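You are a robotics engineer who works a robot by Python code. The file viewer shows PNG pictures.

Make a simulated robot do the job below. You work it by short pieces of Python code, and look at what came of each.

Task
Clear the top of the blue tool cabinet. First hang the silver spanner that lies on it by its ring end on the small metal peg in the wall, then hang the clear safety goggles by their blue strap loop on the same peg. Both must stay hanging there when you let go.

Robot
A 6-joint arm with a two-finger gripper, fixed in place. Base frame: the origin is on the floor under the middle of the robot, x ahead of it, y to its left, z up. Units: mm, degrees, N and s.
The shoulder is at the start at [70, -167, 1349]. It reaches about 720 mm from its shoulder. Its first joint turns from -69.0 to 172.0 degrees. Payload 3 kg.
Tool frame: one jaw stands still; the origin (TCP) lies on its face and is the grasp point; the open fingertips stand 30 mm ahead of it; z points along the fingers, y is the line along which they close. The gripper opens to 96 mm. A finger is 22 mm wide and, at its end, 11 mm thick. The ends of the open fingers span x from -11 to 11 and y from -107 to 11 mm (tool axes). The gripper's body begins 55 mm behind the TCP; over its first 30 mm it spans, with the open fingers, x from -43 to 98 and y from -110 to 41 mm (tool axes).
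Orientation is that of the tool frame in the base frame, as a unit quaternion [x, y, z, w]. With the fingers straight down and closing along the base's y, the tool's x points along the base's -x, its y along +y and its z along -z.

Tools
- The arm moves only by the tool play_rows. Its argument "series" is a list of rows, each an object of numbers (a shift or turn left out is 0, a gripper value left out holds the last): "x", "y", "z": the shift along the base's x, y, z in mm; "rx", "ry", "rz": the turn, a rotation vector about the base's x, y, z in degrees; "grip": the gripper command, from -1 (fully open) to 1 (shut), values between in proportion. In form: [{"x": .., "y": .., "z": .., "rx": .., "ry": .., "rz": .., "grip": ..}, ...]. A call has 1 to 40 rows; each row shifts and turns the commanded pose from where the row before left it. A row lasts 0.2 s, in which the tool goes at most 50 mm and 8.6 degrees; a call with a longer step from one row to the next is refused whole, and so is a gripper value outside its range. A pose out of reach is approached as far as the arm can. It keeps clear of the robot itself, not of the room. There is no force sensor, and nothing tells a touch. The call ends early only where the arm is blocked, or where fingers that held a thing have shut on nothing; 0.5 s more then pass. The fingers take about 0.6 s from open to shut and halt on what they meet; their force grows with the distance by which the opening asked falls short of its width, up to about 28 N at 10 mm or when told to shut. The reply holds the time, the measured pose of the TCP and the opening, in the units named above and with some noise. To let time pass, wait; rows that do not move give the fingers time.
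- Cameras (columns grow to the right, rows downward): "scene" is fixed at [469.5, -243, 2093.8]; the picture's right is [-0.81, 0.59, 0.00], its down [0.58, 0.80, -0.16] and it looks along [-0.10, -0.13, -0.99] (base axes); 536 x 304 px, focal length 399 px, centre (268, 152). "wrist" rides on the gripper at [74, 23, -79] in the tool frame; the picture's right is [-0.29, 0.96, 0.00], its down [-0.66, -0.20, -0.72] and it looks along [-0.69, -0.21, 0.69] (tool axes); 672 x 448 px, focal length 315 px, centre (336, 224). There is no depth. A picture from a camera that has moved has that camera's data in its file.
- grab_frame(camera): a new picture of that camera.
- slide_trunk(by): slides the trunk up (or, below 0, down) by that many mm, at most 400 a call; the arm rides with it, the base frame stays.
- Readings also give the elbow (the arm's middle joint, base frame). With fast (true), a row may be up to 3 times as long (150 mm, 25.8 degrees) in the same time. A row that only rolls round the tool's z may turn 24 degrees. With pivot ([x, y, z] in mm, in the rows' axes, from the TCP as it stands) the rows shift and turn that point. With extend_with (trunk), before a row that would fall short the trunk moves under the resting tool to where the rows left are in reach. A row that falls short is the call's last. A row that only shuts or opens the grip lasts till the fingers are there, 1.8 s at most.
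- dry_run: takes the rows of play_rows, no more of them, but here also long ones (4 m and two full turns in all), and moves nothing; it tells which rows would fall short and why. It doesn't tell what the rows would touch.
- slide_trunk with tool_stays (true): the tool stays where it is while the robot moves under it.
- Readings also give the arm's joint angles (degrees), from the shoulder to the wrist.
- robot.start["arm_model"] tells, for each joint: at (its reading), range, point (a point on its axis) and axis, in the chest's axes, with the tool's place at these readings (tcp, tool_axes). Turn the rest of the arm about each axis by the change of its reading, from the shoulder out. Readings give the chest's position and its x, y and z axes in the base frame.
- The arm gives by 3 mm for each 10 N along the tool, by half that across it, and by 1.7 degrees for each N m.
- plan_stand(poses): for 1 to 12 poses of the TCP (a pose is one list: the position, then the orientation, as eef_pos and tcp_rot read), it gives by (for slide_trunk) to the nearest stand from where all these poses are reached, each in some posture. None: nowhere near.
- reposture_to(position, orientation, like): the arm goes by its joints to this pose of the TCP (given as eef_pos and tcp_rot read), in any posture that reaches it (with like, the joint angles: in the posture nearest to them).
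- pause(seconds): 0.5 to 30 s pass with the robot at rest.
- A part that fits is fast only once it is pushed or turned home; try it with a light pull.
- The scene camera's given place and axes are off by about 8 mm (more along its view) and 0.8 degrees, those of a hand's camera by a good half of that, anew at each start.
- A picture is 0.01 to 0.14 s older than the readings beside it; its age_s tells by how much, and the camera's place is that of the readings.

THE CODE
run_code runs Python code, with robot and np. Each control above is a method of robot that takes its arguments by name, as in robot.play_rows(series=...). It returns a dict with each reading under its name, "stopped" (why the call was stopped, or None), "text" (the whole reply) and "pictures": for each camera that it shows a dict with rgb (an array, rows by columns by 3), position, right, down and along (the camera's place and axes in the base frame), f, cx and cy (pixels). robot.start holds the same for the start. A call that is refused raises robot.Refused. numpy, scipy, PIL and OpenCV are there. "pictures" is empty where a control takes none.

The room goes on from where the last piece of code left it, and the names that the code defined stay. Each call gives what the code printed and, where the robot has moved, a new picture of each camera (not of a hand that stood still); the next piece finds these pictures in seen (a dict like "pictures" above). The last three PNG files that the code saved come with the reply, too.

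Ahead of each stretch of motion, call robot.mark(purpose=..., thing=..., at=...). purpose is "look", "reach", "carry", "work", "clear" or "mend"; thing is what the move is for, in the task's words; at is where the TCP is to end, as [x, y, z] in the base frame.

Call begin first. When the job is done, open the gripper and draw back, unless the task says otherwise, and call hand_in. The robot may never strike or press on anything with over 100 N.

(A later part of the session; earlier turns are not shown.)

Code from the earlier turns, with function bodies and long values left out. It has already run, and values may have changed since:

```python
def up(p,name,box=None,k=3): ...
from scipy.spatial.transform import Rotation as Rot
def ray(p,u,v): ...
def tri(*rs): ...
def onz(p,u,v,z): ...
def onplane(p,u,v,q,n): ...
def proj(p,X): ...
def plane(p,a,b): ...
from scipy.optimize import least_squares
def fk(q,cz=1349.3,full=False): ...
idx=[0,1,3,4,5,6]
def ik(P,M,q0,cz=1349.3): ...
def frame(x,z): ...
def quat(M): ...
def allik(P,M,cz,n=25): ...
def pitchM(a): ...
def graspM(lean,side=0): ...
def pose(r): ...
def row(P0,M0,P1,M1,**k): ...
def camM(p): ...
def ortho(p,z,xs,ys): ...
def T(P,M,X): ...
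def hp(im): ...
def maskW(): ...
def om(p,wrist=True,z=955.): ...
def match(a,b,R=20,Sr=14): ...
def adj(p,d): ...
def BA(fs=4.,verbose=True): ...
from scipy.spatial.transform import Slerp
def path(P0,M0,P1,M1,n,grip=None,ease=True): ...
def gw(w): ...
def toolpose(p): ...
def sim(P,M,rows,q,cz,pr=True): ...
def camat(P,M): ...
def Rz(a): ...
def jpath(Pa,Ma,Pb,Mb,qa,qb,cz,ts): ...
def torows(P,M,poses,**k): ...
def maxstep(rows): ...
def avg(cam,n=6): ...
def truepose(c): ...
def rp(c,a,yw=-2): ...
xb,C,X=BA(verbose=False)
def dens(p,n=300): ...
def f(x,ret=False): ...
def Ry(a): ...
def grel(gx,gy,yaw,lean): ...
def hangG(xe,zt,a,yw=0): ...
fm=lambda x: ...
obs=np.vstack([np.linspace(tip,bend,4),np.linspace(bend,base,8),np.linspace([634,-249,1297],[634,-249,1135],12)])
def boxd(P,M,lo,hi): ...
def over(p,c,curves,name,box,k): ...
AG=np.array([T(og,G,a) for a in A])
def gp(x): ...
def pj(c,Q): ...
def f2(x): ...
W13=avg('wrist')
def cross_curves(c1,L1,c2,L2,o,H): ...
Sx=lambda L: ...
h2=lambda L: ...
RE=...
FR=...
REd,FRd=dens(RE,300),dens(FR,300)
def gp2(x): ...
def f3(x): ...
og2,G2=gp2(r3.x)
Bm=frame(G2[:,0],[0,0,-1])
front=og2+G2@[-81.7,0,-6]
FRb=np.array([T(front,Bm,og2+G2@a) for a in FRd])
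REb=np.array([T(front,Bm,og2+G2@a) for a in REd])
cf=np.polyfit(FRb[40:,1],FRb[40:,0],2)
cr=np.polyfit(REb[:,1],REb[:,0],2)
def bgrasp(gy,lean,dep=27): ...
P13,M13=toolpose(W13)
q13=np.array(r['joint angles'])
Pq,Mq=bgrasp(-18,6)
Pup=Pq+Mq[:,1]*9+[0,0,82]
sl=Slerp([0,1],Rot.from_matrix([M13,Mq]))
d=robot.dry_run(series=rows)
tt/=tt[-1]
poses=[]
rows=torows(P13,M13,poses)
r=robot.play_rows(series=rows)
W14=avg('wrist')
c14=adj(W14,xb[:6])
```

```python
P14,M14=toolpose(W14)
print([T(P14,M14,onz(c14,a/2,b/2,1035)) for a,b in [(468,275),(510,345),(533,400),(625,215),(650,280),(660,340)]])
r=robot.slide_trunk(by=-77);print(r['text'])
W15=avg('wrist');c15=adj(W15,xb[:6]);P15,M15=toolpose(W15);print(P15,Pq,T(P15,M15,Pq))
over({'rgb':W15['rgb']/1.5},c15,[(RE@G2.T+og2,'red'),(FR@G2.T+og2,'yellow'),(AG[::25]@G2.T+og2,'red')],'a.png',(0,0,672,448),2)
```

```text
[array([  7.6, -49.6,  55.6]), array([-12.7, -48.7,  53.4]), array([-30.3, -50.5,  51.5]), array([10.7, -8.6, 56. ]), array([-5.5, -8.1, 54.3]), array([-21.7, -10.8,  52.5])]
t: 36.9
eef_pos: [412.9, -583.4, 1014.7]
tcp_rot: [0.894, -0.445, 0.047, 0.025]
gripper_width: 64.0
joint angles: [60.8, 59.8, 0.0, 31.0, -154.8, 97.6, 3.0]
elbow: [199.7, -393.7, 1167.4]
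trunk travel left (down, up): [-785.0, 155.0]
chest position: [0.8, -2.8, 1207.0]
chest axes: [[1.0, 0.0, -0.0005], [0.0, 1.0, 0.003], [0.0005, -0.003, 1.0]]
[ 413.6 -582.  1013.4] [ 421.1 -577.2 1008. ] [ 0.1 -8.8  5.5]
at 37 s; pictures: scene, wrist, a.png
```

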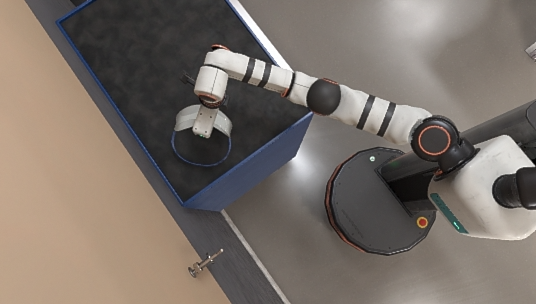

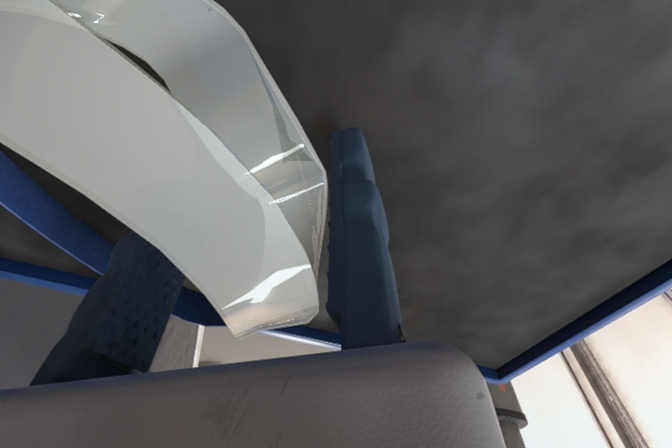

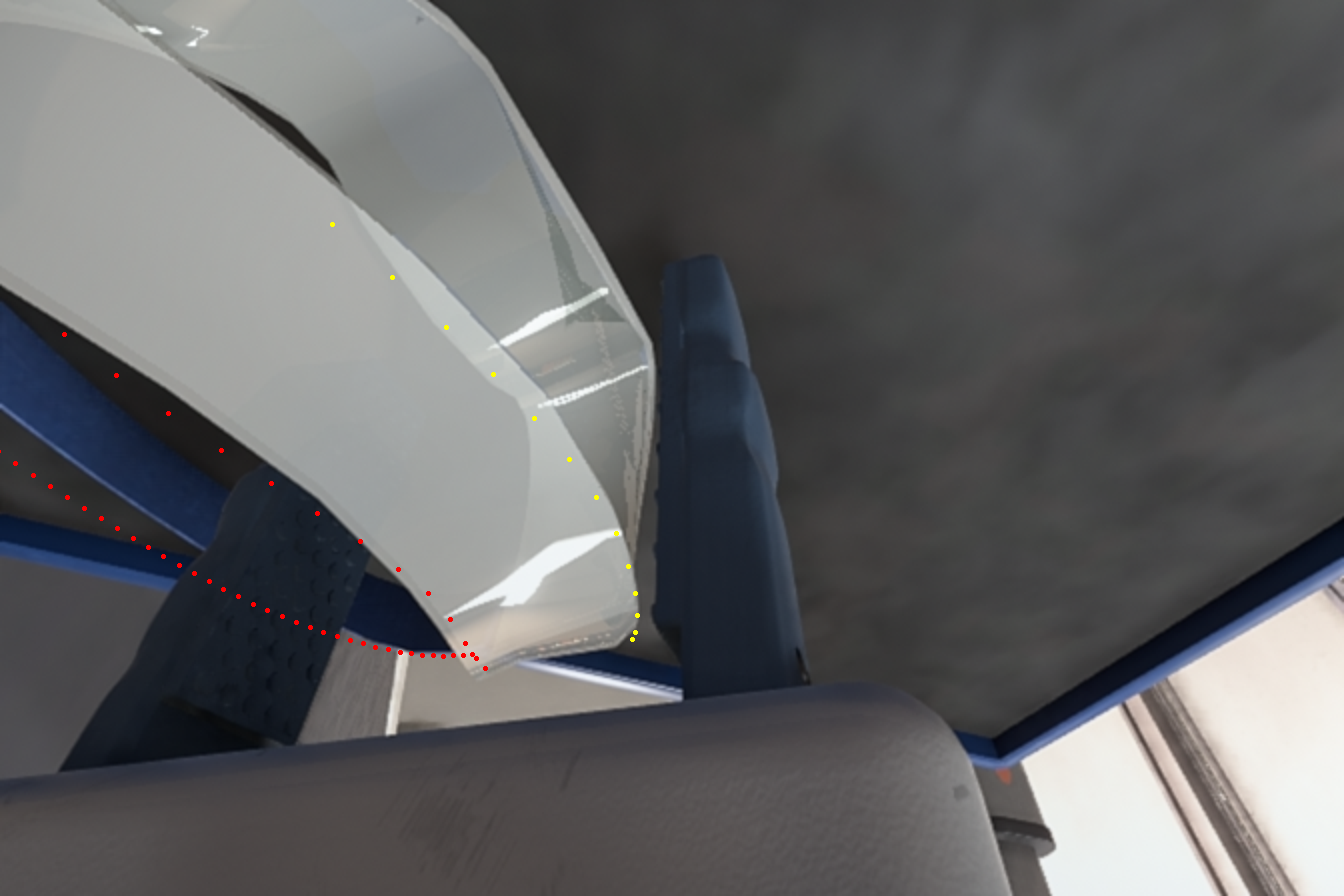

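```python
Pq=P15+M15@[0,-7,5]
rows=path(P15,M15,Pq,M15,2,grip=gw(52))+[dict(grip=1),dict(x=0),dict(x=0)]
robot.mark(purpose="mend",thing="clear safety goggles",at=Pq.tolist())
r=robot.play_rows(series=rows);print(r['text'])
W16=avg('wrist');c16=adj(W16,xb[:6]);P16,M16=toolpose(W16);print(P16,Pq);S16=avg('scene')
over({'rgb':W16['rgb']/1.5},c16,[(RE@G2.T+og2,'red'),(FR@G2.T+og2,'yellow'),(AG[::25]@G2.T+og2,'red')],'a.png',(0,0,672,448),2)
over({'rgb':S16['rgb']/1.2},C['S'],[(AG[::50]@G2.T+og2,'red')],'b.png',(155,90,250,180),10)
```

```text
t: 38.8
eef_pos: [417.9, -578.1, 1010.0]
tcp_rot: [0.895, -0.444, 0.045, 0.023]
gripper_width: 45.5
joint angles: [60.8, 58.8, 0.0, 30.7, -155.3, 97.3, 3.7]
elbow: [204.5, -390.1, 1164.2]
joints allow a turn about the tool's z of: [170.0, -170.0]
trunk travel left (down, up): [-785.0, 155.0]
chest position: [0.7, -2.6, 1207.1]
chest axes: [[1.0, 0.0, -0.0004], [0.0, 1.0, 0.0028], [0.0004, -0.0028, 1.0]]
[ 419.7 -576.4 1008.3] [ 419.5 -578.2 1008.4]
at 39 s; pictures: scene, wrist, a.png, b.png
```

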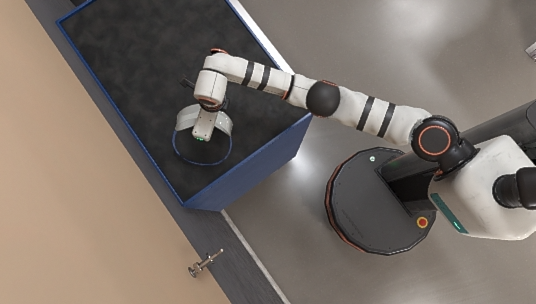

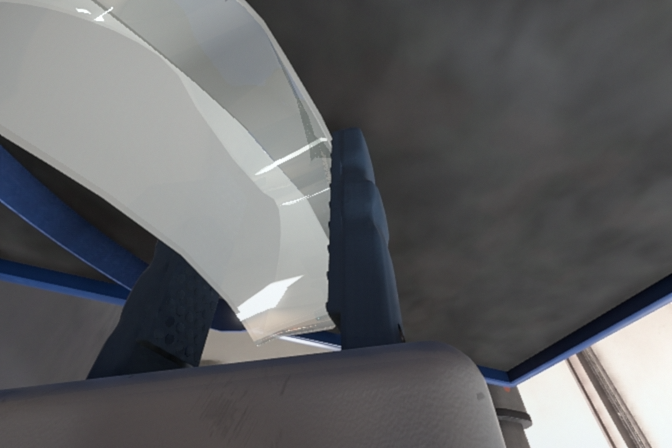

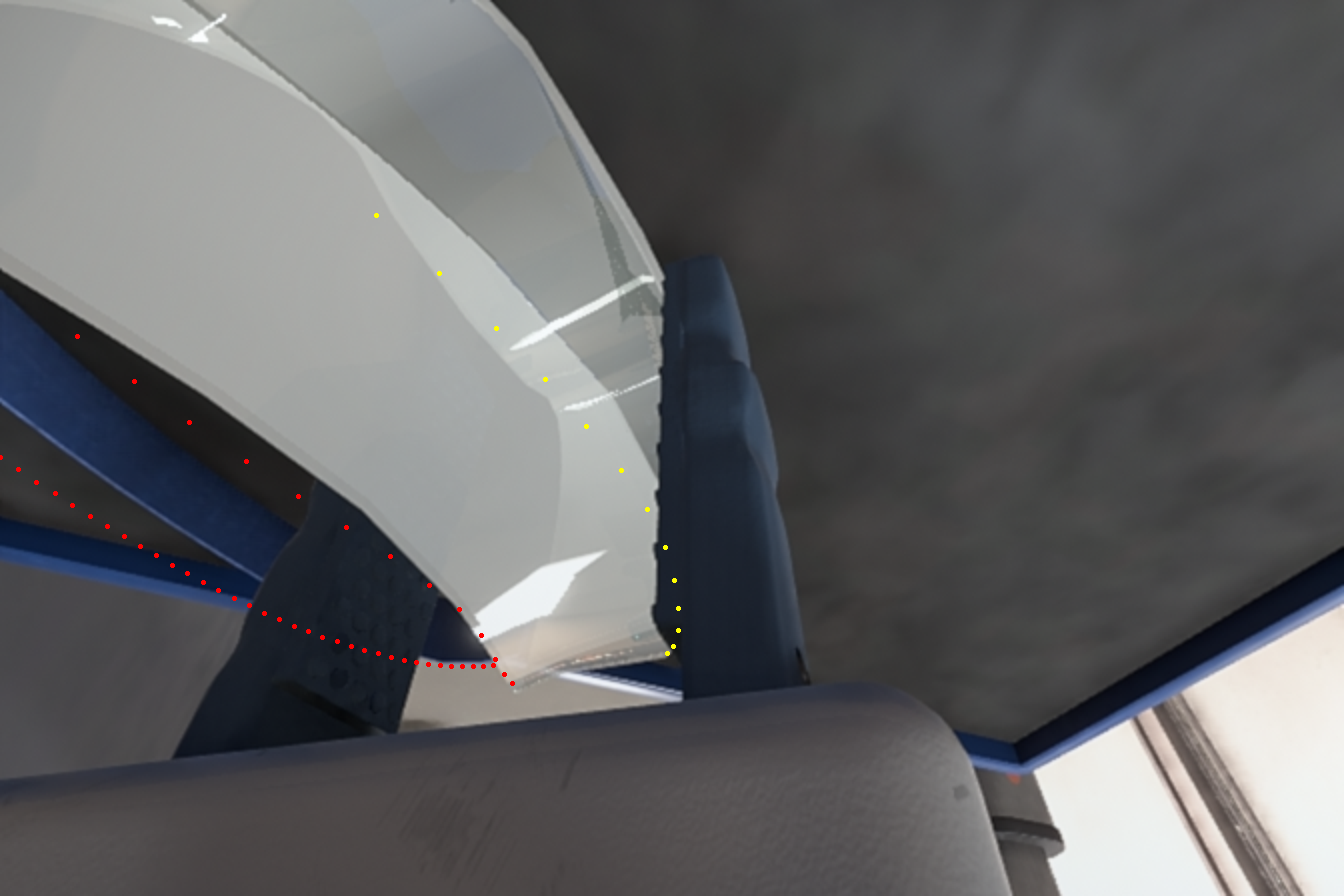

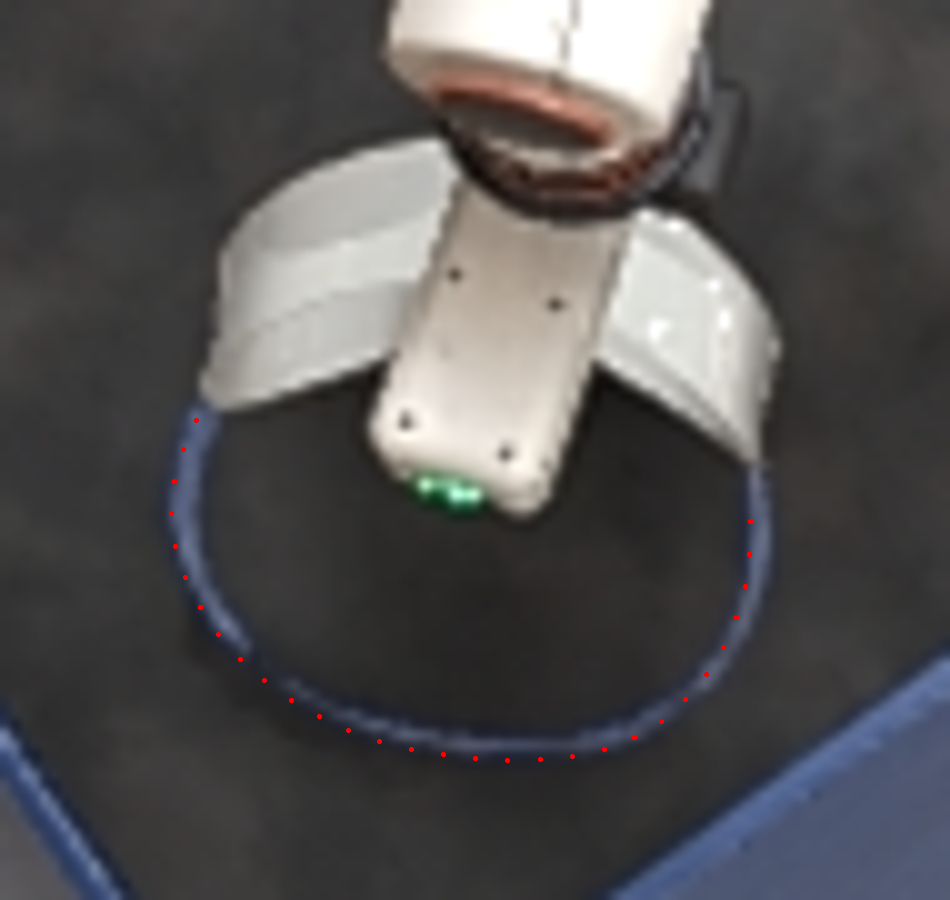

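```python
q16=np.array(r['joint angles']);cz=1207
og3=og2+G2@[-3,-1,1]
pr=T(og3,G2,P16);mr=G2.T@M16
bodyW=np.array([front+Bm@[np.polyval(c_,y),y,z] for c_ in (cf,cr) for y in(-78,-45,0,45,78) for z in(0,74)])
GP=np.vstack([[a+[0,0,h] for a in AG[::60] for h in (0,25)],(bodyW-og2)@G2]);GT=(GP-pr)@mr
o,H=hangG(522,1338,12,7);Ph=o+H@pr;Mh=H@mr
qh,e=ik(Ph,Mh,[15,68,0,131,-161,46,156],cz);print(Ph,qh,e)
Pl=P16+[-4,4,58];Ml=M16;ql,e=ik(Pl,Ml,q16,cz);print(ql,e)
ts=np.cumsum([.4,.8]+[1]*14+[.8,.55,.3]);ts/=ts[-1]
poses=[(P16+[0,0,10],M16),(P16+[-2,2,36],M16),(Pl,Ml)]
for t in ts:
    p,m=fk(ql+(qh-ql)*t,cz);poses.append((p+np.array([-45,0,0])*np.sin(np.pi*t**1.2),m))
rows=torows(P16,M16,poses);print(maxstep(rows));oo=sim(P16,M16,rows,q16,cz,False)
def report(poses,oo):
  for (p,m),(q,e) in zip(poses,oo):
    Q=GT@m.T+p;print(p,q[idx],round(e,1),'maxx',Q[:,0].max().round(),'minz',Q[:,2].min().round(),'d',np.linalg.norm(Q[:,None]-obs[None],axis=2).min().round(),round(boxd(p,m,[-43,-110,-150],[105,50,-50])),fk(q,cz,True)[2][3].round())
report(poses,oo)
robot.mark(purpose="carry",thing="clear safety goggles",at=(lambda o,H:(o+H@pr).tolist())(*hangG(589,1303,8,7)))
r=robot.play_rows(series=rows[:3]);print(r['text'])
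W17=avg('wrist');S17=avg('scene')
```

```text
[ 505.7 -231.6 1182.8] [  13.9   67.9    0.   131.  -162.6   45.   155.5] 1.1428880828151003e-12
[  69.    59.2    0.    33.7 -161.2  105.5    2.6] 4.369765814752695e-13
(np.float64(44.6739183659364), np.float64(10.11564791850869))
[ 419.7 -576.4 1018.3] [  63.8   58.4   29.2 -157.7   97.7    2.9] 0.0 maxx 571.0 minz 971.0 d 276.0 268 [ 205. -391. 1171.]
[ 417.7 -574.4 1044.3] [  66.3   59.    31.9 -159.2  102.     2.9] 0.0 maxx 569.0 minz 997.0 d 263.0 268 [ 205. -392. 1178.]
[ 415.7 -572.4 1066.3] [  69.    59.2   33.7 -161.2  105.5    2.6] 0.0 maxx 567.0 minz 1019.0 d 254.0 257 [ 205. -393. 1184.]
[ 417.2 -578.4 1069.8] [  66.9   59.7   36.7 -160.4  104.3    6.4] 0.0 maxx 570.0 minz 1018.0 d 260.0 258 [ 202. -394. 1180.]
[ 419.7 -588.9 1077.8] [  62.5   61.2   42.8 -158.5  101.9   14.3] 0.0 maxx 576.0 minz 1019.0 d 272.0 258 [ 195. -397. 1173.]
[ 422.9 -598.7 1089.7] [  57.    63.3   50.2 -156.    98.6   24.2] 0.0 maxx 582.0 minz 1025.0 d 284.0 256 [ 184. -402. 1166.]
[ 427.  -604.3 1103.1] [  51.5   65.8   57.2 -153.5   94.9   34.4] 0.0 maxx 587.0 minz 1036.0 d 292.0 252 [ 171. -407. 1162.]
[ 432.1 -605.2 1117.6] [  46.    68.7   64.  -151.    90.8   45. ] 0.0 maxx 591.0 minz 1049.0 d 295.0 244 [ 157. -412. 1161.]
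[ 438.6 -601.3 1132.3] [  40.5   72.    70.5 -148.6   86.4   56. ] 0.0 maxx 597.0 minz 1065.0 d 293.0 233 [ 143. -417. 1163.]
[ 446.4 -592.3 1146.8] [  34.9   75.6   76.8 -146.4   81.5   67.6] 0.0 maxx 602.0 minz 1083.0 d 285.0 218 [ 130. -422. 1169.]
[ 455.3 -578.  1160.3] [  29.3   79.8   82.9 -144.8   76.4   79.8] 0.0 maxx 607.0 minz 1102.0 d 271.0 200 [ 117. -426. 1180.]
[ 465.2 -558.5 1172.5] [  24.    84.2   88.9 -144.1   71.2   92.7] 0.0 maxx 611.0 minz 1122.0 d 249.0 181 [ 106. -428. 1194.]
[ 475.7 -534.1 1182.7] [  19.2   88.5   94.8 -144.8   66.4  106.1] 0.0 maxx 613.0 minz 1142.0 d 221.0 165 [  98. -430. 1209.]
[ 486.3 -504.8 1190.6] [  15.9   91.5  100.7 -147.3   62.6  119. ] 0.0 maxx 613.0 minz 1160.0 d 187.0 152 [  94. -430. 1221.]
[ 496.4 -471.3 1196.1] [  14.8   91.8  106.6 -151.3   60.3  129.5] 0.0 maxx 610.0 minz 1175.0 d 148.0 138 [  94. -430. 1222.]
[ 505.2 -433.9 1198.9] [  15.1   89.5  112.1 -155.6   58.7  137.3] 0.0 maxx 603.0 minz 1185.0 d 106.0 117 [  97. -430. 1212.]
[ 511.9 -393.5 1199.1] [  15.6   85.8  117.2 -159.4   56.9  143.3] 0.0 maxx 593.0 minz 1191.0 d 65.0 98 [ 101. -429. 1196.]
[ 515.8 -350.6 1197. ] [  15.8   81.2  121.7 -162.2   54.5  147.9] 0.0 maxx 581.0 minz 1194.0 d 33.0 93 [ 107. -427. 1176.]
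[ 515.9 -306.1 1192.8] [  15.5   76.3  125.7 -163.7   51.4  151.6] 0.0 maxx 570.0 minz 1193.0 d 13.0 101 [ 113. -422. 1154.]
[ 512.7 -270.  1188.3] [  14.9   72.2  128.4 -163.8   48.5  153.8] 0.0 maxx 561.0 minz 1187.0 d 32.0 114 [ 117. -417. 1136.]
[ 508.6 -245.1 1184.8] [  14.3   69.4  130.1 -163.2   46.2  155. ] 0.0 maxx 564.0 minz 1181.0 d 36.0 122 [ 119. -413. 1124.]
[ 505.7 -231.6 1182.8] [  13.9   67.9  131.  -162.6   45.   155.5] 0.0 maxx 565.0 minz 1179.0 d 37.0 126 [ 120. -410. 1117.]
t: 39.9
eef_pos: [414.2, -576.4, 1064.5]
tcp_rot: [0.895, -0.444, 0.045, 0.024]
gripper_width: 45.5
joint angles: [68.6, 59.4, 0.0, 34.1, -160.8, 105.7, 2.6]
elbow: [203.7, -392.8, 1184.6]
joints allow a turn about the tool's z of: [170.0, -170.0]
trunk travel left (down, up): [-785.0, 155.0]
chest position: [1.0, -3.0, 1207.0]
chest axes: [[1.0, 0.0, -0.0007], [0.0, 1.0, 0.0031], [0.0007, -0.0031, 1.0]]
at 40 s; pictures: scene, wrist
```

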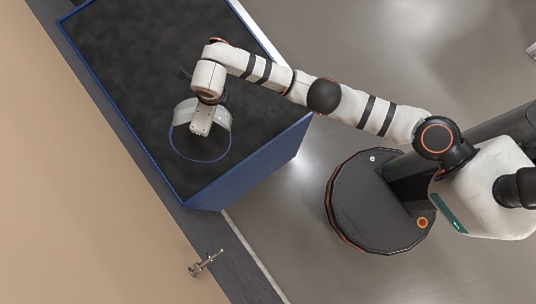

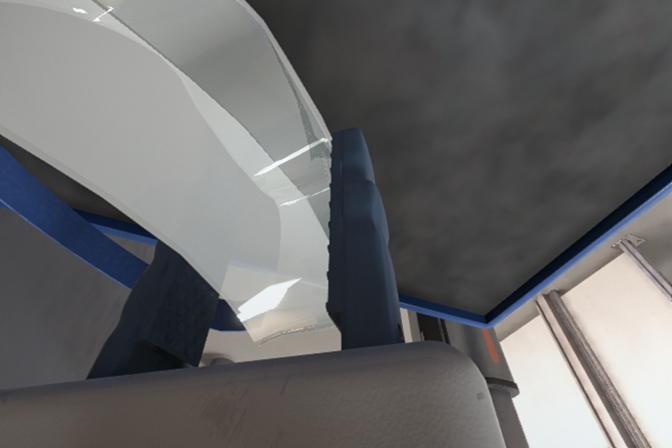

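```python
P17,M17=toolpose(W17);ql,_=ik(P17,M17,r['joint angles'],cz)
o,H=hangG(524,1340,14,7);Ph=o+H@pr;Mh=H@mr
qh,e=ik(Ph,Mh,qh,cz);print(Ph,qh,e)
ts=np.cumsum([.4,.8]+[1]*16+[.8,.55,.3]);ts/=ts[-1]
def qpath(x):
    Q=ql[None]+(qh-ql)[None]*ts[:,None]
    Q[:,idx]+=np.sin(np.pi*ts)[:,None]*x[:6]+np.sin(2*np.pi*ts)[:,None]*x[6:]
    return Q
def cost(x):
    Q=qpath(x);res=[x*.15];pp,mp=P17,M17
    for q in Q:
        p,m=fk(q,cz);Gq=GT@m.T+p
        dd=np.linalg.norm(Gq[:,None]-obs[None],axis=2).min()
        res.append(np.r_[(p-pp)*.5,np.degrees(Rot.from_matrix(m@mp.T).as_rotvec())*2,3*max(0,32-dd),2*max(0,Gq[:,0].max()-595),10*max(0,-160.5-q[4]),2*max(0,1015-Gq[:,2].min()),5*max(0,q[5]-110)])
        pp,mp=p,m
    return np.concatenate(res)
ro=least_squares(cost,np.zeros(12),max_nfev=40)
poses=[fk(q,cz) for q in qpath(ro.x)];rows=torows(P17,M17,poses);print(maxstep(rows))
report(poses,[(q,0) for q in qpath(ro.x)])
print(robot.dry_run(series=rows)['text'])
```

```text
[ 502.3 -232.3 1185.3] [  15.    70.     0.   131.1 -158.7   46.4  154.8] 2.659936319632058e-13
(np.float64(41.58573960800482), np.float64(8.001922992143255))
[ 417.3 -578.2 1073.4] [  69.5   59.7   34.1 -160.8  104.3    4.8] 0 maxx 570.0 minz 1024.0 d 256.0 259 [ 203. -394. 1186.]
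[ 420.5 -582.3 1090.9] [  67.4   61.4   38.9 -156.8  103.8   10.7] 0 maxx 576.0 minz 1038.0 d 254.0 255 [ 196. -398. 1184.]
[ 424.3 -583.6 1113.6] [  64.9   63.5   45.  -152.1  103.    18.3] 0 maxx 581.0 minz 1058.0 d 252.0 249 [ 188. -402. 1182.]
[ 428.  -580.8 1136.6] [  62.6   65.4   51.2 -148.   102.3   26.3] 0 maxx 587.0 minz 1080.0 d 250.0 241 [ 179. -406. 1181.]
[ 431.7 -574.5 1159.1] [  60.4   67.2   57.3 -144.5  101.4   34.8] 0 maxx 591.0 minz 1102.0 d 248.0 233 [ 172. -409. 1181.]
[ 435.4 -565.1 1180.7] [  58.5   68.8   63.5 -141.8  100.5   43.8] 0 maxx 594.0 minz 1125.0 d 244.0 225 [ 165. -412. 1181.]
[ 439.4 -553.4 1200.8] [  56.9   70.2   69.7 -140.1   99.3   53.3] 0 maxx 595.0 minz 1147.0 d 238.0 217 [ 159. -414. 1181.]
[ 443.7 -540.  1219.1] [  55.3   71.4   75.8 -139.2   98.    63.1] 0 maxx 596.0 minz 1170.0 d 227.0 210 [ 154. -416. 1182.]
[ 448.6 -525.1 1235.5] [  53.8   72.3   81.8 -139.1   96.2   73.3] 0 maxx 596.0 minz 1191.0 d 213.0 204 [ 150. -417. 1182.]
[ 454.5 -509.  1249.7] [  52.2   73.    87.7 -139.8   94.1   83.4] 0 maxx 596.0 minz 1213.0 d 198.0 198 [ 147. -418. 1182.]
[ 461.5 -491.4 1261.3] [  50.3   73.4   93.4 -141.1   91.5   93.5] 0 maxx 595.0 minz 1230.0 d 182.0 191 [ 145. -419. 1180.]
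[ 469.6 -471.8 1269.7] [  48.1   73.6   98.9 -142.9   88.4  103.1] 0 maxx 593.0 minz 1245.0 d 165.0 181 [ 143. -419. 1178.]
[ 478.9 -449.8 1274.4] [  45.5   73.6  104.  -144.9   84.6  112.2] 0 maxx 590.0 minz 1256.0 d 144.0 166 [ 142. -419. 1175.]
[ 488.8 -425.  1274.4] [  42.3   73.4  108.9 -147.1   80.2  120.6] 0 maxx 587.0 minz 1263.0 d 121.0 146 [ 140. -419. 1170.]
[ 498.6 -397.  1269.2] [  38.6   73.1  113.4 -149.4   75.3  128.2] 0 maxx 584.0 minz 1262.0 d 94.0 126 [ 139. -418. 1164.]
[ 507.  -365.8 1258.4] [  34.3   72.6  117.6 -151.5   69.8  135. ] 0 maxx 580.0 minz 1254.0 d 63.0 109 [ 137. -418. 1157.]
[ 512.5 -331.7 1242.5] [  29.4   72.   121.5 -153.6   63.8  141.1] 0 maxx 576.0 minz 1239.0 d 28.0 100 [ 134. -417. 1150.]
[ 513.6 -295.2 1222.5] [  24.2   71.3  125.2 -155.6   57.4  146.5] 0 maxx 568.0 minz 1220.0 d 28.0 103 [ 129. -416. 1141.]
[ 510.3 -265.  1204.6] [  19.8   70.7  128.1 -157.1   52.1  150.6] 0 maxx 560.0 minz 1202.0 d 43.0 113 [ 125. -415. 1134.]
[ 505.7 -243.8 1192.1] [  16.7   70.3  130.  -158.2   48.5  153.3] 0 maxx 562.0 minz 1189.0 d 39.0 120 [ 122. -414. 1130.]
[ 502.3 -232.3 1185.3] [  15.    70.   131.1 -158.7   46.4  154.8] 0 maxx 562.0 minz 1182.0 d 36.0 124 [ 120. -414. 1127.]
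every row is in reach
at 40 s; pictures: scene, wrist
```

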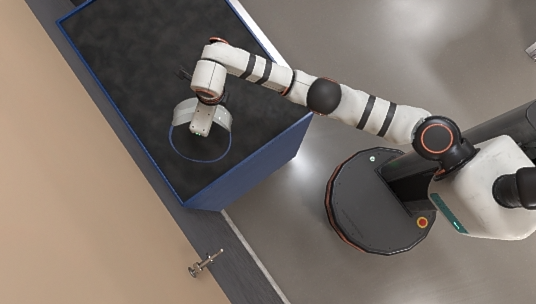

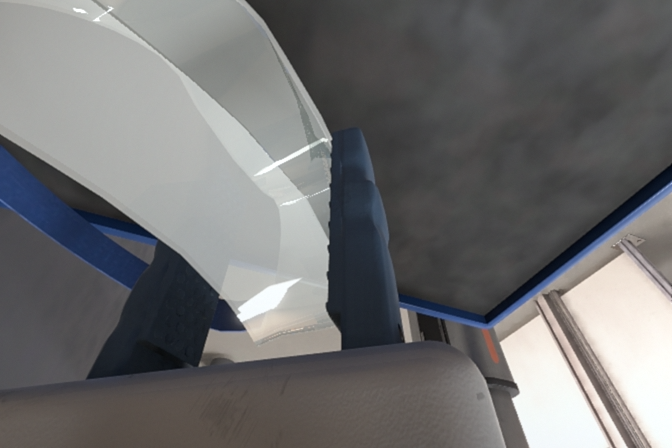

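```python
sl=Slerp([0,1],Rot.from_matrix([M17,Mh]))
def cp(t,bx=-6,yb=-12):
    t=min(t,1.)
    p=P17+(Ph-P17)*np.array([t,t**1.25,1-(1-t)**1.5])+[bx*np.sin(np.pi*t),0,0]
    return p,Rz(yb*np.sin(np.pi*t))@sl(t).as_matrix()
for yb in (0,-12,-22):
    poses=[cp(t,yb=yb) for t in ts];rows=torows(P17,M17,poses);oo=sim(P17,M17,rows,ql,cz,False)
    dmin=min(np.linalg.norm((GT@m.T+p)[:,None]-obs[None],axis=2).min() for p,m in [cp(t,yb=yb) for t in np.linspace(0,1,200)])
    print(yb,maxstep(rows),dmin);report(poses[::2],oo[::2])
```

```text
0 (np.float64(22.97006812895011), np.float64(5.1540684606449)) 22.16555628275832
[ 417.1 -572.4 1068.7] [  69.3   59.6   33.1 -159.5  105.     3.4] 0.0 maxx 569.0 minz 1021.0 d 251.0 258 [ 204. -394. 1186.]
[ 423.6 -551.8 1085.3] [  60.1   63.7   42.7 -141.1  105.9   13.6] 0.0 maxx 577.0 minz 1039.0 d 220.0 247 [ 184. -403. 1173.]
[ 431.1 -522.7 1102.8] [  47.3   69.6   53.6 -118.7  101.    27.6] 0.0 maxx 585.0 minz 1058.0 d 191.0 234 [ 156. -413. 1165.]
[ 439.  -489.7 1119.1] [ 27.2  80.7  65.2 -92.   85.4  41.1] 0.0 maxx 591.0 minz 1079.0 d 162.0 213 [ 114. -426. 1182.]
[ 447.4 -454.  1134.2] [ 16.   87.9  72.3 -77.1  72.   49.6] 14.1 maxx 592.0 minz 1098.0 d 136.0 184 [  99. -430. 1205.]
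[ 456.6 -416.  1147.9] [ 16.2  87.7  80.  -76.9  64.5  60.4] 29.2 maxx 590.0 minz 1117.0 d 112.0 157 [  99. -430. 1204.]
[ 466.3 -376.1 1160.1] [ 15.3  88.2  90.3 -81.7  53.7  76. ] 39.2 maxx 585.0 minz 1136.0 d 77.0 136 [  98. -430. 1206.]
[ 476.7 -334.5 1170.6] [ 11.9  92.2 104.  -97.6  38.8 104.1] 38.9 maxx 578.0 minz 1153.0 d 43.0 122 [  95. -430. 1223.]
[ 487.5 -291.4 1179. ] [   4.5  109.6  122.  -144.1   26.9  172. ] 17.0 maxx 568.0 minz 1168.0 d 22.0 118 [  90. -415. 1297.]
[ 497.5 -251.5 1184.2] [  11.9   86.1  129.2 -154.1   39.7  164.4] 0.0 maxx 564.0 minz 1179.0 d 31.0 122 [ 100. -429. 1195.]
[ 502.3 -232.3 1185.3] [  15.    70.   131.1 -158.7   46.4  154.8] 0.0 maxx 562.0 minz 1182.0 d 36.0 124 [ 120. -414. 1127.]
-12 (np.float64(22.97006812895011), np.float64(6.036552776457458)) 20.7941644056661
[ 417.1 -572.4 1068.7] [  69.3   59.6   33.2 -159.6  105.     4.2] 0.0 maxx 569.0 minz 1021.0 d 251.0 258 [ 204. -394. 1186.]
[ 423.6 -551.8 1085.3] [  59.    63.9   44.1 -140.7  105.7   18.6] 0.0 maxx 579.0 minz 1039.0 d 223.0 246 [ 183. -403. 1171.]
[ 431.1 -522.7 1102.8] [  44.    71.    57.1 -117.6   99.    37.4] 0.0 maxx 588.0 minz 1058.0 d 196.0 231 [ 149. -415. 1165.]
[ 439.  -489.7 1119.1] [ 15.4  89.2  70.2 -85.   75.4  54.6] 1.5 maxx 593.0 minz 1079.0 d 169.0 211 [  97. -430. 1211.]
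[ 447.4 -454.  1134.2] [ 16.6  89.3  77.9 -86.   70.1  67.7] 18.8 maxx 593.0 minz 1098.0 d 143.0 183 [  97. -430. 1212.]
[ 456.6 -416.  1147.9] [ 16.9  90.1  87.9 -90.3  62.8  83.3] 31.2 maxx 590.0 minz 1117.0 d 117.0 154 [  96. -430. 1215.]
[ 466.3 -376.1 1160.1] [ 15.4  92.5  99.9 -99.4  53.  103.5] 35.8 maxx 584.0 minz 1136.0 d 82.0 130 [  93. -430. 1225.]
[ 476.7 -334.5 1170.6] [  10.1  100.4  113.1 -117.4   39.8  135.1] 29.4 maxx 575.0 minz 1153.0 d 46.0 117 [  88. -426. 1258.]
[ 487.5 -291.4 1179. ] [   6.8  106.8  124.8 -144.9   34.6  172. ] 9.3 maxx 565.0 minz 1168.0 d 21.0 115 [  88. -419. 1285.]
[ 497.5 -251.5 1184.2] [  13.2   82.7  129.8 -154.    43.3  161.5] 0.0 maxx 562.0 minz 1179.0 d 31.0 122 [ 104. -428. 1181.]
[ 502.3 -232.3 1185.3] [  15.    70.   131.1 -158.7   46.4  154.8] 0.0 maxx 562.0 minz 1182.0 d 36.0 124 [ 120. -414. 1127.]
-22 (np.float64(22.97006812895011), np.float64(7.091291533918734)) 19.900087447840168
[ 417.1 -572.4 1068.7] [  69.3   59.6   33.3 -159.6  105.     4.9] 0.0 maxx 570.0 minz 1021.0 d 251.0 258 [ 204. -394. 1186.]
[ 423.6 -551.8 1085.3] [  58.2   64.1   45.1 -140.5  105.5   22.7] 0.0 maxx 581.0 minz 1039.0 d 225.0 246 [ 182. -403. 1170.]
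[ 431.1 -522.7 1102.8] [  42.1   71.9   59.7 -117.6   97.8   45.4] 0.0 maxx 589.0 minz 1058.0 d 201.0 230 [ 145. -417. 1165.]
[ 439.  -489.7 1119.1] [ 15.5  89.9  73.3 -89.7  74.8  66.4] 3.1 maxx 594.0 minz 1079.0 d 179.0 210 [  96. -430. 1214.]
[ 447.4 -454.  1134.2] [ 16.6  90.7  83.1 -93.8  69.7  83.6] 18.3 maxx 593.0 minz 1098.0 d 153.0 184 [  95. -430. 1218.]
[ 456.6 -416.  1147.9] [  16.4   92.6   94.9 -101.    63.1  102.7] 26.4 maxx 589.0 minz 1117.0 d 125.0 154 [  93. -430. 1226.]
[ 466.3 -376.1 1160.1] [  14.2   96.6  107.  -111.3   54.5  124.2] 26.4 maxx 583.0 minz 1136.0 d 89.0 127 [  89. -428. 1243.]
[ 476.7 -334.5 1170.6] [   8.6  105.9  118.4 -127.4   43.1  153.2] 17.8 maxx 574.0 minz 1153.0 d 50.0 112 [  86. -420. 1282.]
[ 487.5 -291.4 1179. ] [   8.5  103.9  127.  -146.1   40.8  172. ] 2.5 maxx 563.0 minz 1168.0 d 21.0 113 [  88. -422. 1273.]
[ 497.5 -251.5 1184.2] [  14.2   80.   130.3 -154.4   46.2  159.4] 0.0 maxx 559.0 minz 1179.0 d 31.0 122 [ 108. -426. 1169.]
[ 502.3 -232.3 1185.3] [  15.    70.   131.1 -158.7   46.4  154.8] 0.0 maxx 562.0 minz 1182.0 d 36.0 124 [ 120. -414. 1127.]
at 40 s; pictures: none, as the robot has not moved
```

```python
def cost(x):
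    Q=qpath(x);res=[x*.15];pp,mp=P17,M17
    for q in Q:
        p,m=fk(q,cz);Gq=GT@m.T+p;Gp=GT@mp.T+pp
        dd=min(np.linalg.norm((Gq*a+Gp*(1-a))[:,None]-obs[None,:6],axis=2).min() for a in (.25,.5,.75,1))
        res.append(np.r_[(p-pp)*.5,np.degrees(Rot.from_matrix(m@mp.T).as_rotvec())*2,3*max(0,27-dd),2*max(0,Gq[:,0].max()-600),10*max(0,-161-q[4]),2*max(0,1015-Gq[:,2].min()),5*max(0,q[5]-110),.5*max(0,p[2]-1200),2*max(0,q[1]-80)])
        pp,mp=p,m
    return np.concatenate(res)
ro=least_squares(cost,np.zeros(12),max_nfev=40)
poses=[fk(q,cz) for q in qpath(ro.x)];rows=torows(P17,M17,poses);print(maxstep(rows))
report(poses,[(q,0) for q in qpath(ro.x)])
print(min(np.linalg.norm(((GT@m.T+p)*a+(GT@m2.T+p2)*(1-a))[:,None]-obs[None],axis=2).min() for (p,m),(p2,m2) in zip(poses,poses[1:]) for a in np.linspace(0,1,12)))
print(robot.dry_run(series=rows)['text'])
```

```text
(np.float64(28.82611690972495), np.float64(7.351536171932941))
[ 420.  -570.3 1068.4] [  68.4   59.3   34.5 -159.1  105.     5.3] 0 maxx 572.0 minz 1021.0 d 248.0 255 [ 204. -393. 1183.]
[ 427.8 -558.  1075.6] [  64.    60.3   40.2 -151.9  105.8   12.3] 0 maxx 582.0 minz 1028.0 d 231.0 242 [ 199. -395. 1175.]
[ 435.4 -538.8 1085.1] [  58.7   61.7   47.5 -143.2  106.6   21.2] 0 maxx 591.0 minz 1037.0 d 207.0 225 [ 190. -398. 1166.]
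[ 440.3 -516.5 1095.2] [  53.6   63.2   55.1 -135.2  107.    30.5] 0 maxx 597.0 minz 1048.0 d 184.0 206 [ 181. -402. 1159.]
[ 442.7 -492.  1106. ] [  49.    65.    63.1 -128.2  106.8   40.3] 0 maxx 600.0 minz 1060.0 d 161.0 186 [ 171. -405. 1155.]
[ 442.9 -466.1 1117. ] [  44.9   67.    71.4 -122.5  106.    50.6] 0 maxx 601.0 minz 1071.0 d 141.0 167 [ 161. -409. 1154.]
[ 441.7 -439.2 1127.4] [  41.2   69.3   80.1 -118.   104.5   61.3] 0 maxx 600.0 minz 1082.0 d 122.0 148 [ 152. -413. 1155.]
[ 439.7 -411.9 1136.4] [  38.1   71.6   88.9 -115.1  102.3   72.3] 0 maxx 597.0 minz 1091.0 d 105.0 132 [ 142. -416. 1159.]
[ 437.5 -384.8 1143.6] [  35.5   74.    97.5 -113.5   99.3   83.5] 0 maxx 593.0 minz 1099.0 d 90.0 120 [ 134. -420. 1164.]
[ 435.8 -358.5 1148.9] [  33.2   76.2  105.8 -113.4   95.7   94.4] 0 maxx 589.0 minz 1107.0 d 77.0 113 [ 127. -422. 1170.]
[ 435.2 -333.4 1152.9] [  31.2   78.1  113.4 -114.7   91.6  104.9] 0 maxx 583.0 minz 1114.0 d 69.0 110 [ 121. -424. 1175.]
[ 436.2 -310.  1156.1] [  29.4   79.5  120.1 -117.1   87.   114.7] 0 maxx 576.0 minz 1121.0 d 66.0 109 [ 117. -425. 1179.]
[ 439.1 -288.5 1159.6] [  27.8   80.4  125.7 -120.6   82.   123.5] 0 maxx 569.0 minz 1130.0 d 53.0 114 [ 114. -426. 1181.]
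[ 444.1 -269.4 1163.8] [  26.1   80.6  129.9 -125.    76.9  131.2] 0 maxx 562.0 minz 1140.0 d 43.0 120 [ 113. -426. 1181.]
[ 451.4 -253.5 1168.9] [  24.4   80.1  132.7 -130.    71.5  137.7] 0 maxx 557.0 minz 1149.0 d 33.0 126 [ 113. -426. 1177.]
[ 460.6 -241.5 1174.7] [  22.6   78.8  134.1 -135.7   66.1  143. ] 0 maxx 553.0 minz 1159.0 d 26.0 129 [ 115. -425. 1171.]
[ 471.5 -234.  1180.2] [  20.6   77.   134.3 -141.7   60.7  147.1] 0 maxx 551.0 minz 1168.0 d 27.0 130 [ 116. -423. 1161.]
[ 483.4 -230.9 1184.2] [  18.6   74.6  133.6 -148.    55.3  150.4] 0 maxx 550.0 minz 1176.0 d 31.0 128 [ 118. -420. 1150.]
[ 493.  -230.9 1185.7] [  16.9   72.4  132.5 -153.2   51.   152.6] 0 maxx 556.0 minz 1180.0 d 34.0 126 [ 119. -418. 1139.]
[ 499.1 -231.7 1185.7] [  15.7   70.9  131.6 -156.8   48.1  154. ] 0 maxx 560.0 minz 1182.0 d 35.0 125 [ 119. -415. 1132.]
[ 502.3 -232.3 1185.3] [  15.    70.   131.1 -158.7   46.4  154.8] 0 maxx 562.0 minz 1182.0 d 36.0 124 [ 120. -414. 1127.]
25.694156873104678
every row is in reach
at 40 s; pictures: scene, wrist
```

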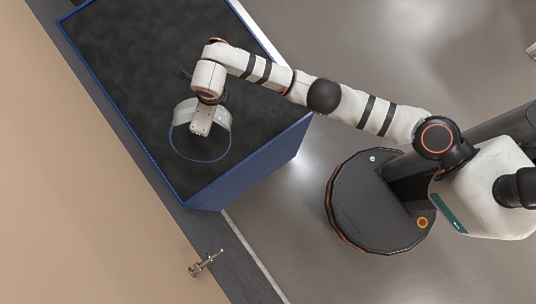

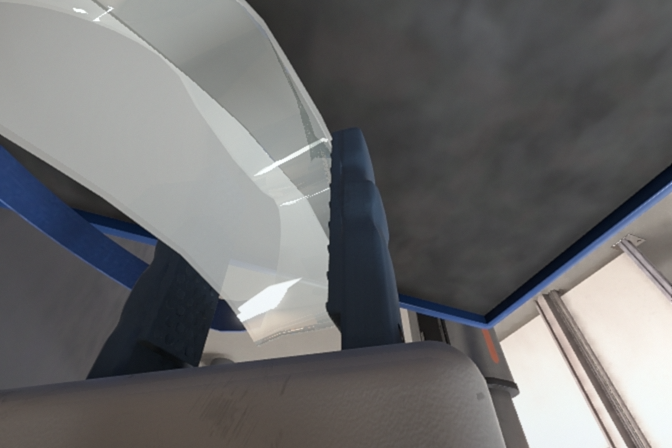

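```python
r=robot.play_rows(series=rows);print(r['text'])
W18=avg('wrist');S18=avg('scene');c18=adj(W18,xb[:6]);P18,M18=toolpose(W18);print(P18,Ph)
ST=(AG-pr)@mr;SB=(AG+[0,0,22]-pr)@mr
def show(W,S):
    c=adj(W,xb[:6]);P,M=toolpose(W)
    over({'rgb':W['rgb']/1.5},c,[(ST[::25]@M.T+P,'red'),(SB[::25]@M.T+P,'yellow'),(obs,'lime')],'a.png',(0,0,672,448),2)
    over({'rgb':S['rgb']/1.2},C['S'],[(ST[::75]@M.T+P,'red'),(SB[::75]@M.T+P,'yellow')],'b.png',(165,195,285,300),9)
show(W18,S18)
```

```text
t: 45.1
eef_pos: [504.2, -233.2, 1186.9]
tcp_rot: [-0.466, 0.534, -0.444, 0.548]
gripper_width: 45.3
joint angles: [16.0, 68.2, 0.0, 131.0, -158.1, 47.4, 152.4]
elbow: [121.7, -410.8, 1120.9]
joints allow a turn about the tool's z of: [20.0, -320.0]
trunk travel left (down, up): [-785.0, 155.0]
chest position: [0.7, -3.5, 1207.1]
chest axes: [[1.0, 0.0, -0.0006], [0.0, 1.0, 0.0023], [0.0006, -0.0023, 1.0]]
[ 503.5 -231.2 1187.6] [ 502.3 -232.3 1185.3]
at 45 s; pictures: scene, wrist, a.png, b.png
```

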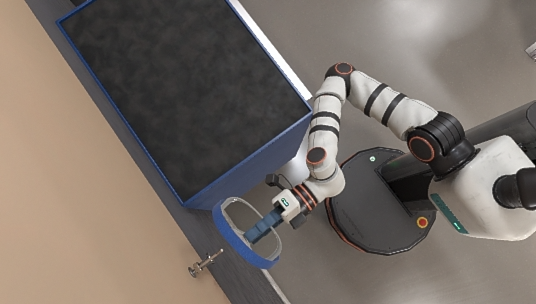

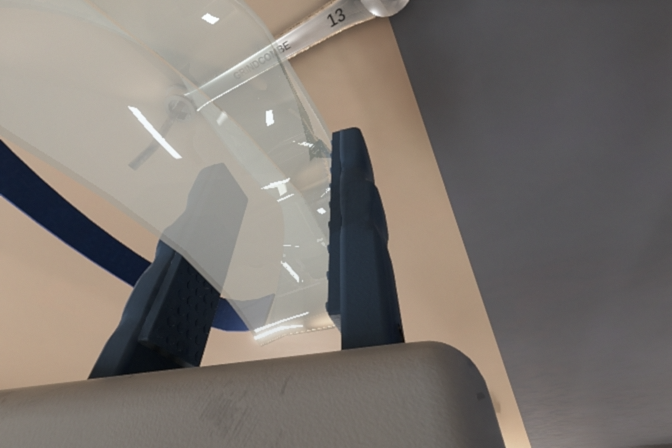

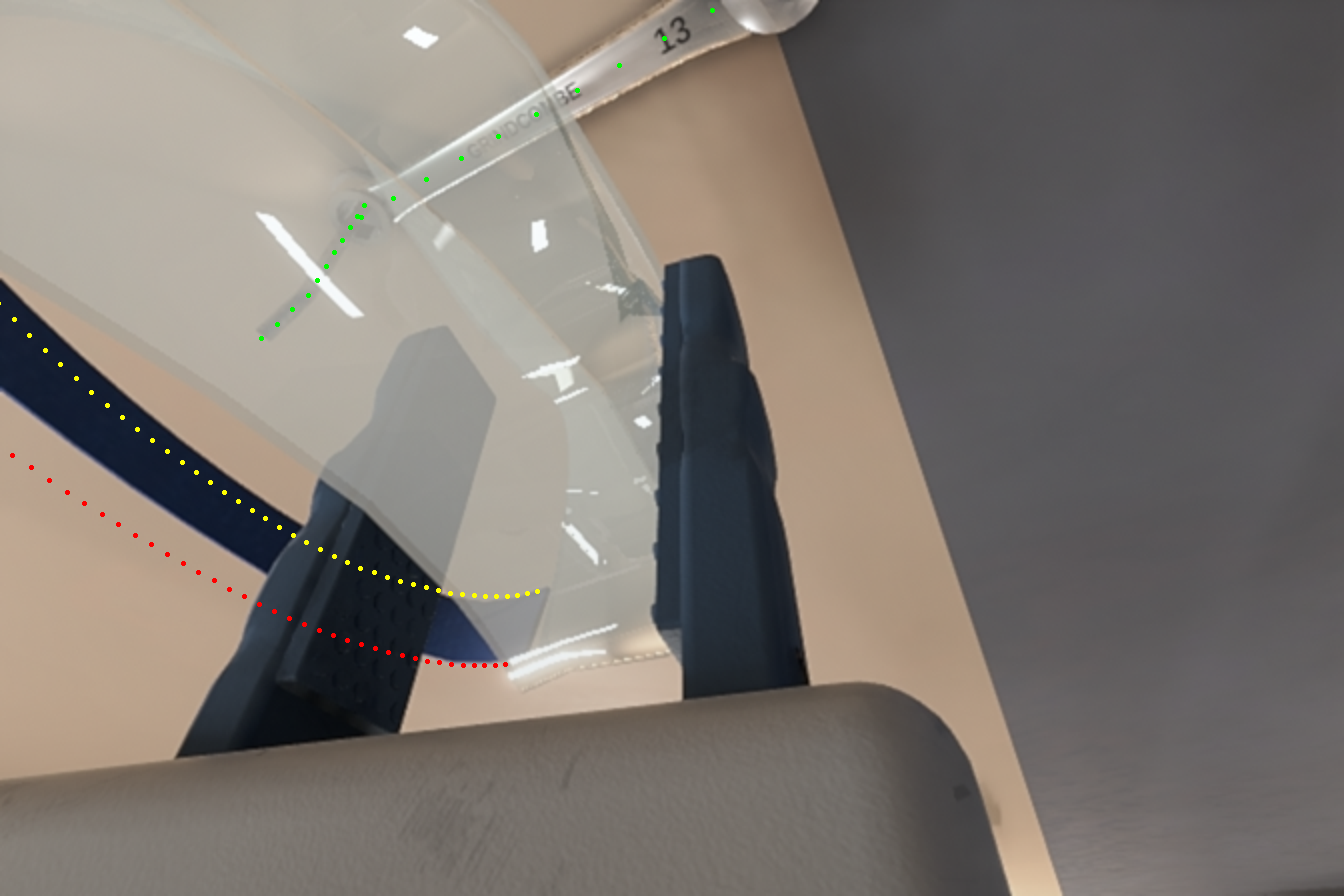

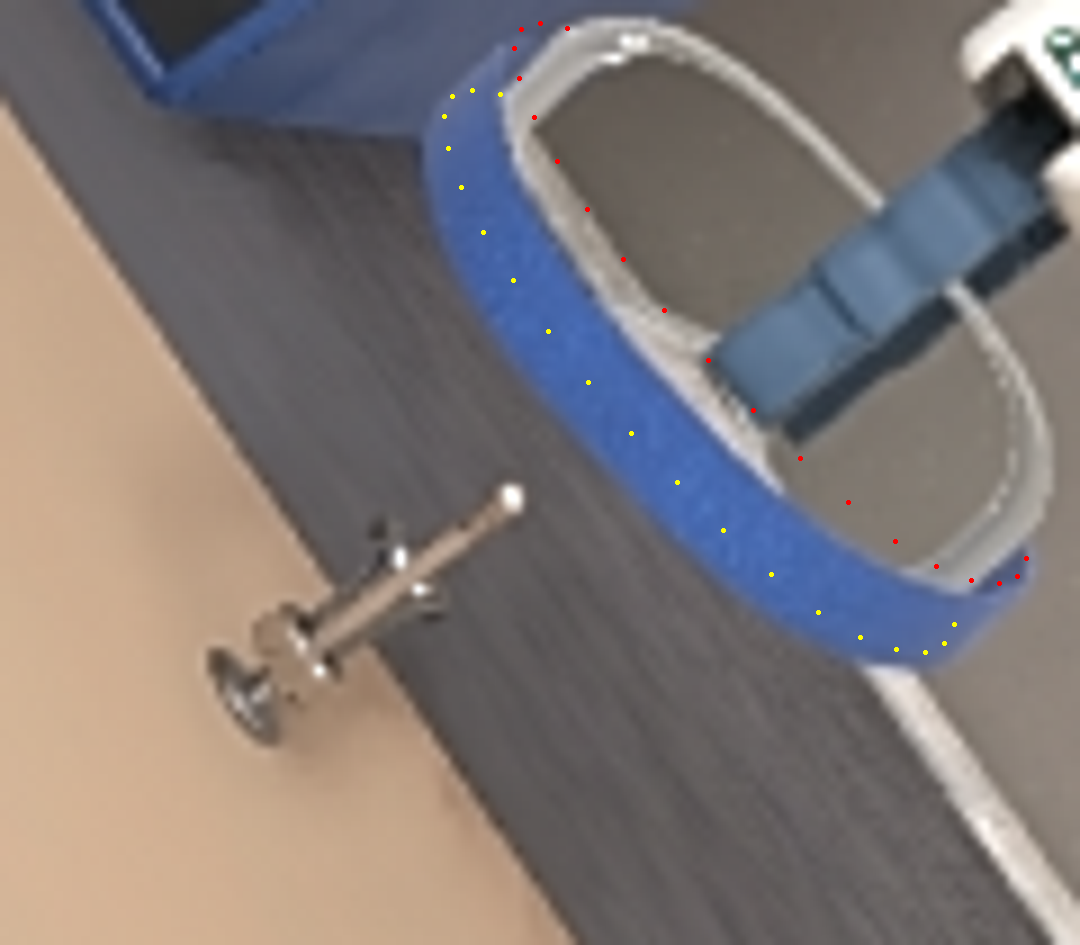

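```python
Sy=lambda L:[(165+a/9,195+b/9) for a,b in L]
nearS=Sy([(503,110),(512,165),(555,238),(620,322),(700,412),(780,492),(850,545),(920,580),(975,597)])
farS=Sy([(424,140),(430,215),(460,285),(520,372),(600,462),(680,545),(760,615),(840,658),(920,668)])
I=np.eye(3)
print('near');NE=cross_curves(c18,h2([(0,390),(70,442),(140,492),(210,538),(265,572)]),C['S'],nearS,np.zeros(3),I)
print('far');FE=cross_curves(c18,h2([(0,280),(70,347),(140,408),(220,471),(300,524)]),C['S'],farS,np.zeros(3),I)
print('model',(ST[500:1001:125]@M18.T+P18))
for n,a in [('front',[-81.7,0,-6]),('nosef',[-69.9,0,45.5]),('noser',[-28.2,0,35.4]),('endL',[0,-77,0]),('endR',[0,77,0])]: print(n,P18+M18@((np.array(a)-pr)@mr))
print((GT@M18.T+P18)[-20:])
```

```text
near
[ 536.9 -280.2 1335.9] [0.2, 0.2]
[ 536.6 -275.6 1336.9] [0.2, 0.2]
[ 536.2 -270.1 1337.9] [0.1, 0.1]
[ 535.8 -264.9 1338.7] [0.1, 0.1]
[ 535.2 -259.2 1339.3] [0.1, 0.1]
[ 534.5 -253.5 1339.8] [0.2, 0.2]
[ 533.8 -247.3 1340.1] [0.0, 0.0]
[ 533.  -241.  1340.2] [0.0, 0.0]
[ 532.1 -234.6 1339.9] [0.1, 0.1]
[ 531.1 -227.8 1339.6] [0.1, 0.1]
[ 529.9 -221.3 1338.4] [0.1, 0.1]
[ 528.4 -214.4 1336.9] [0.0, 0.0]
[ 526.6 -207.6 1334.9] [0.1, 0.1]
far
[ 558.1 -295.  1331.2] [0.1, 0.1]
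[ 558.4 -289.2 1334.1] [0.0, 0.0]
[ 558.5 -282.8 1336.6] [0.1, 0.1]
[ 558.3 -276.4 1338.6] [0.0, 0.0]
[ 557.8 -269.3 1340.2] [0.0, 0.0]
[ 557.  -262.2 1341.3] [0.1, 0.1]
[ 556.1 -254.5 1342.1] [0.1, 0.1]
[ 554.9 -246.3 1342.6] [0.2, 0.2]
[ 553.7 -238.4 1342.5] [0.1, 0.1]
[ 552.4 -229.5 1342.4] [0.1, 0.1]
[ 551.  -221.  1341.3] [0.1, 0.1]
[ 549.4 -211.9 1339.7] [0.1, 0.1]
[ 547.3 -202.9 1336.9] [0.0, 0.0]
model [[ 528.2 -290.9 1334. ]
 [ 527.5 -269.7 1341.4]
 [ 525.4 -247.5 1343.7]
 [ 522.4 -225.2 1342.6]
 [ 518.4 -203.9 1336.9]]
front [ 480.  -253.5 1184.4]
nosef [ 532.4 -247.1 1183.5]
noser [ 532.7 -247.  1226.4]
endL [ 496.  -173.8 1262.1]
endR [ 514.6 -326.7 1262.4]
[[ 468.8 -176.4 1218.1]
 [ 542.1 -166.2 1219.1]
 [ 473.6 -208.9 1195.3]
 [ 546.9 -198.7 1196.3]
 [ 480.  -253.5 1184.3]
 [ 553.3 -243.3 1185.3]
 [ 486.  -298.1 1196.4]
 [ 559.3 -287.9 1197.5]
 [ 490.3 -330.9 1220. ]
 [ 563.5 -320.7 1221.1]
 [ 468.3 -176.5 1255.5]
 [ 541.6 -166.3 1256.6]
 [ 473.1 -209.1 1234.1]
 [ 546.4 -198.9 1235.1]
 [ 479.4 -253.6 1224.5]
 [ 552.7 -243.4 1225.5]
 [ 485.5 -298.3 1237.4]
 [ 558.8 -288.1 1238.4]
 [ 489.7 -331.1 1261.3]
 [ 563.  -320.9 1262.3]]
at 45 s; pictures: none, as the robot has not moved
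```

```python
K=T(P18,M18,[533.6,-246,1340.1])
def kp(c,a): M=Ry(-a)@M18;return np.array(c,float)-M@K,M
poses=[kp([540,-246.3,1340],.5),kp([553,-247,1339],1.5),kp([568,-248,1337],2.8),kp([582,-248.7,1333],4),kp([592,-249,1326],5),kp([595.5,-249,1317],5.7),kp([596,-249,1310],6),kp([596,-249,1305.5],6)]
rows=torows(P18,M18,poses);oo=sim(P18,M18,rows,r['joint angles'],cz,False);report(poses,oo)
d=robot.dry_run(series=rows);print(d['text'])
if d['text'].startswith('every row') and max(e for q,e in oo)<.5:
    robot.mark(purpose="carry",thing="clear safety goggles",at=poses[-1][0].tolist())
    r=robot.play_rows(series=rows);print(r['text'])
    W19=avg('wrist');S19=avg('scene');P19,M19=toolpose(W19);print(P19+M19@K)
    ST=(dens(NE,1500)-P18)@M18;SB=(dens(FE,1500)-P18)@M18
    show(W19,S19)
```

```text
[ 511.2 -231.5 1187.3] [  16.7   64.7  128.8 -157.7   46.3  148.3] 0.0 maxx 571.0 minz 1184.0 d 32.0 116 [ 128. -405. 1107.]
[ 526.9 -232.2 1185.8] [  18.4   57.5  124.7 -157.4   44.6  140.1] 0.0 maxx 586.0 minz 1182.0 d 25.0 103 [ 140. -389. 1082.]
[ 545.4 -233.2 1183.2] [  20.2   50.4  119.7 -157.3   41.9  131.9] 0.0 maxx 604.0 minz 1179.0 d 24.0 88 [ 153. -369. 1059.]
[ 562.6 -233.9 1178.8] [  21.6   44.6  114.8 -157.1   38.6  125.1] 0.0 maxx 620.0 minz 1174.0 d 22.0 76 [ 164. -351. 1043.]
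[ 575.3 -234.2 1171.5] [  22.2   40.6  110.9 -157.2   35.2  120.4] 0.0 maxx 632.0 minz 1166.0 d 11.0 70 [ 170. -338. 1033.]
[ 580.7 -234.2 1162.3] [  21.5   38.8  109.  -157.8   32.3  118.7] 0.0 maxx 637.0 minz 1157.0 d 5.0 72 [ 170. -332. 1027.]
[ 582.  -234.2 1155.2] [  20.6   38.1  108.3 -158.4   30.7  118.4] 0.0 maxx 638.0 minz 1149.0 d 7.0 76 [ 168. -329. 1023.]
[ 582.  -234.2 1150.7] [  20.    37.9  108.1 -158.7   29.9  118.5] 0.0 maxx 638.0 minz 1145.0 d 5.0 80 [ 166. -329. 1022.]
every row is in reach
t: 47.6
eef_pos: [581.8, -233.8, 1150.5]
tcp_rot: [-0.443, 0.507, -0.469, 0.572]
gripper_width: 45.3
joint angles: [19.8, 37.9, 0.0, 108.9, -159.7, 30.8, 119.2]
elbow: [167.3, -329.1, 1023.6]
joints allow a turn about the tool's z of: [50.0, -290.0]
trunk travel left (down, up): [-785.0, 155.0]
chest position: [1.0, -3.3, 1207.1]
chest axes: [[1.0, 0.0, -0.0008], [0.0, 1.0, 0.0021], [0.0008, -0.0021, 1.0]]
[ 595.7 -249.1 1304.8]
at 48 s; pictures: scene, wrist, a.png, b.png
```

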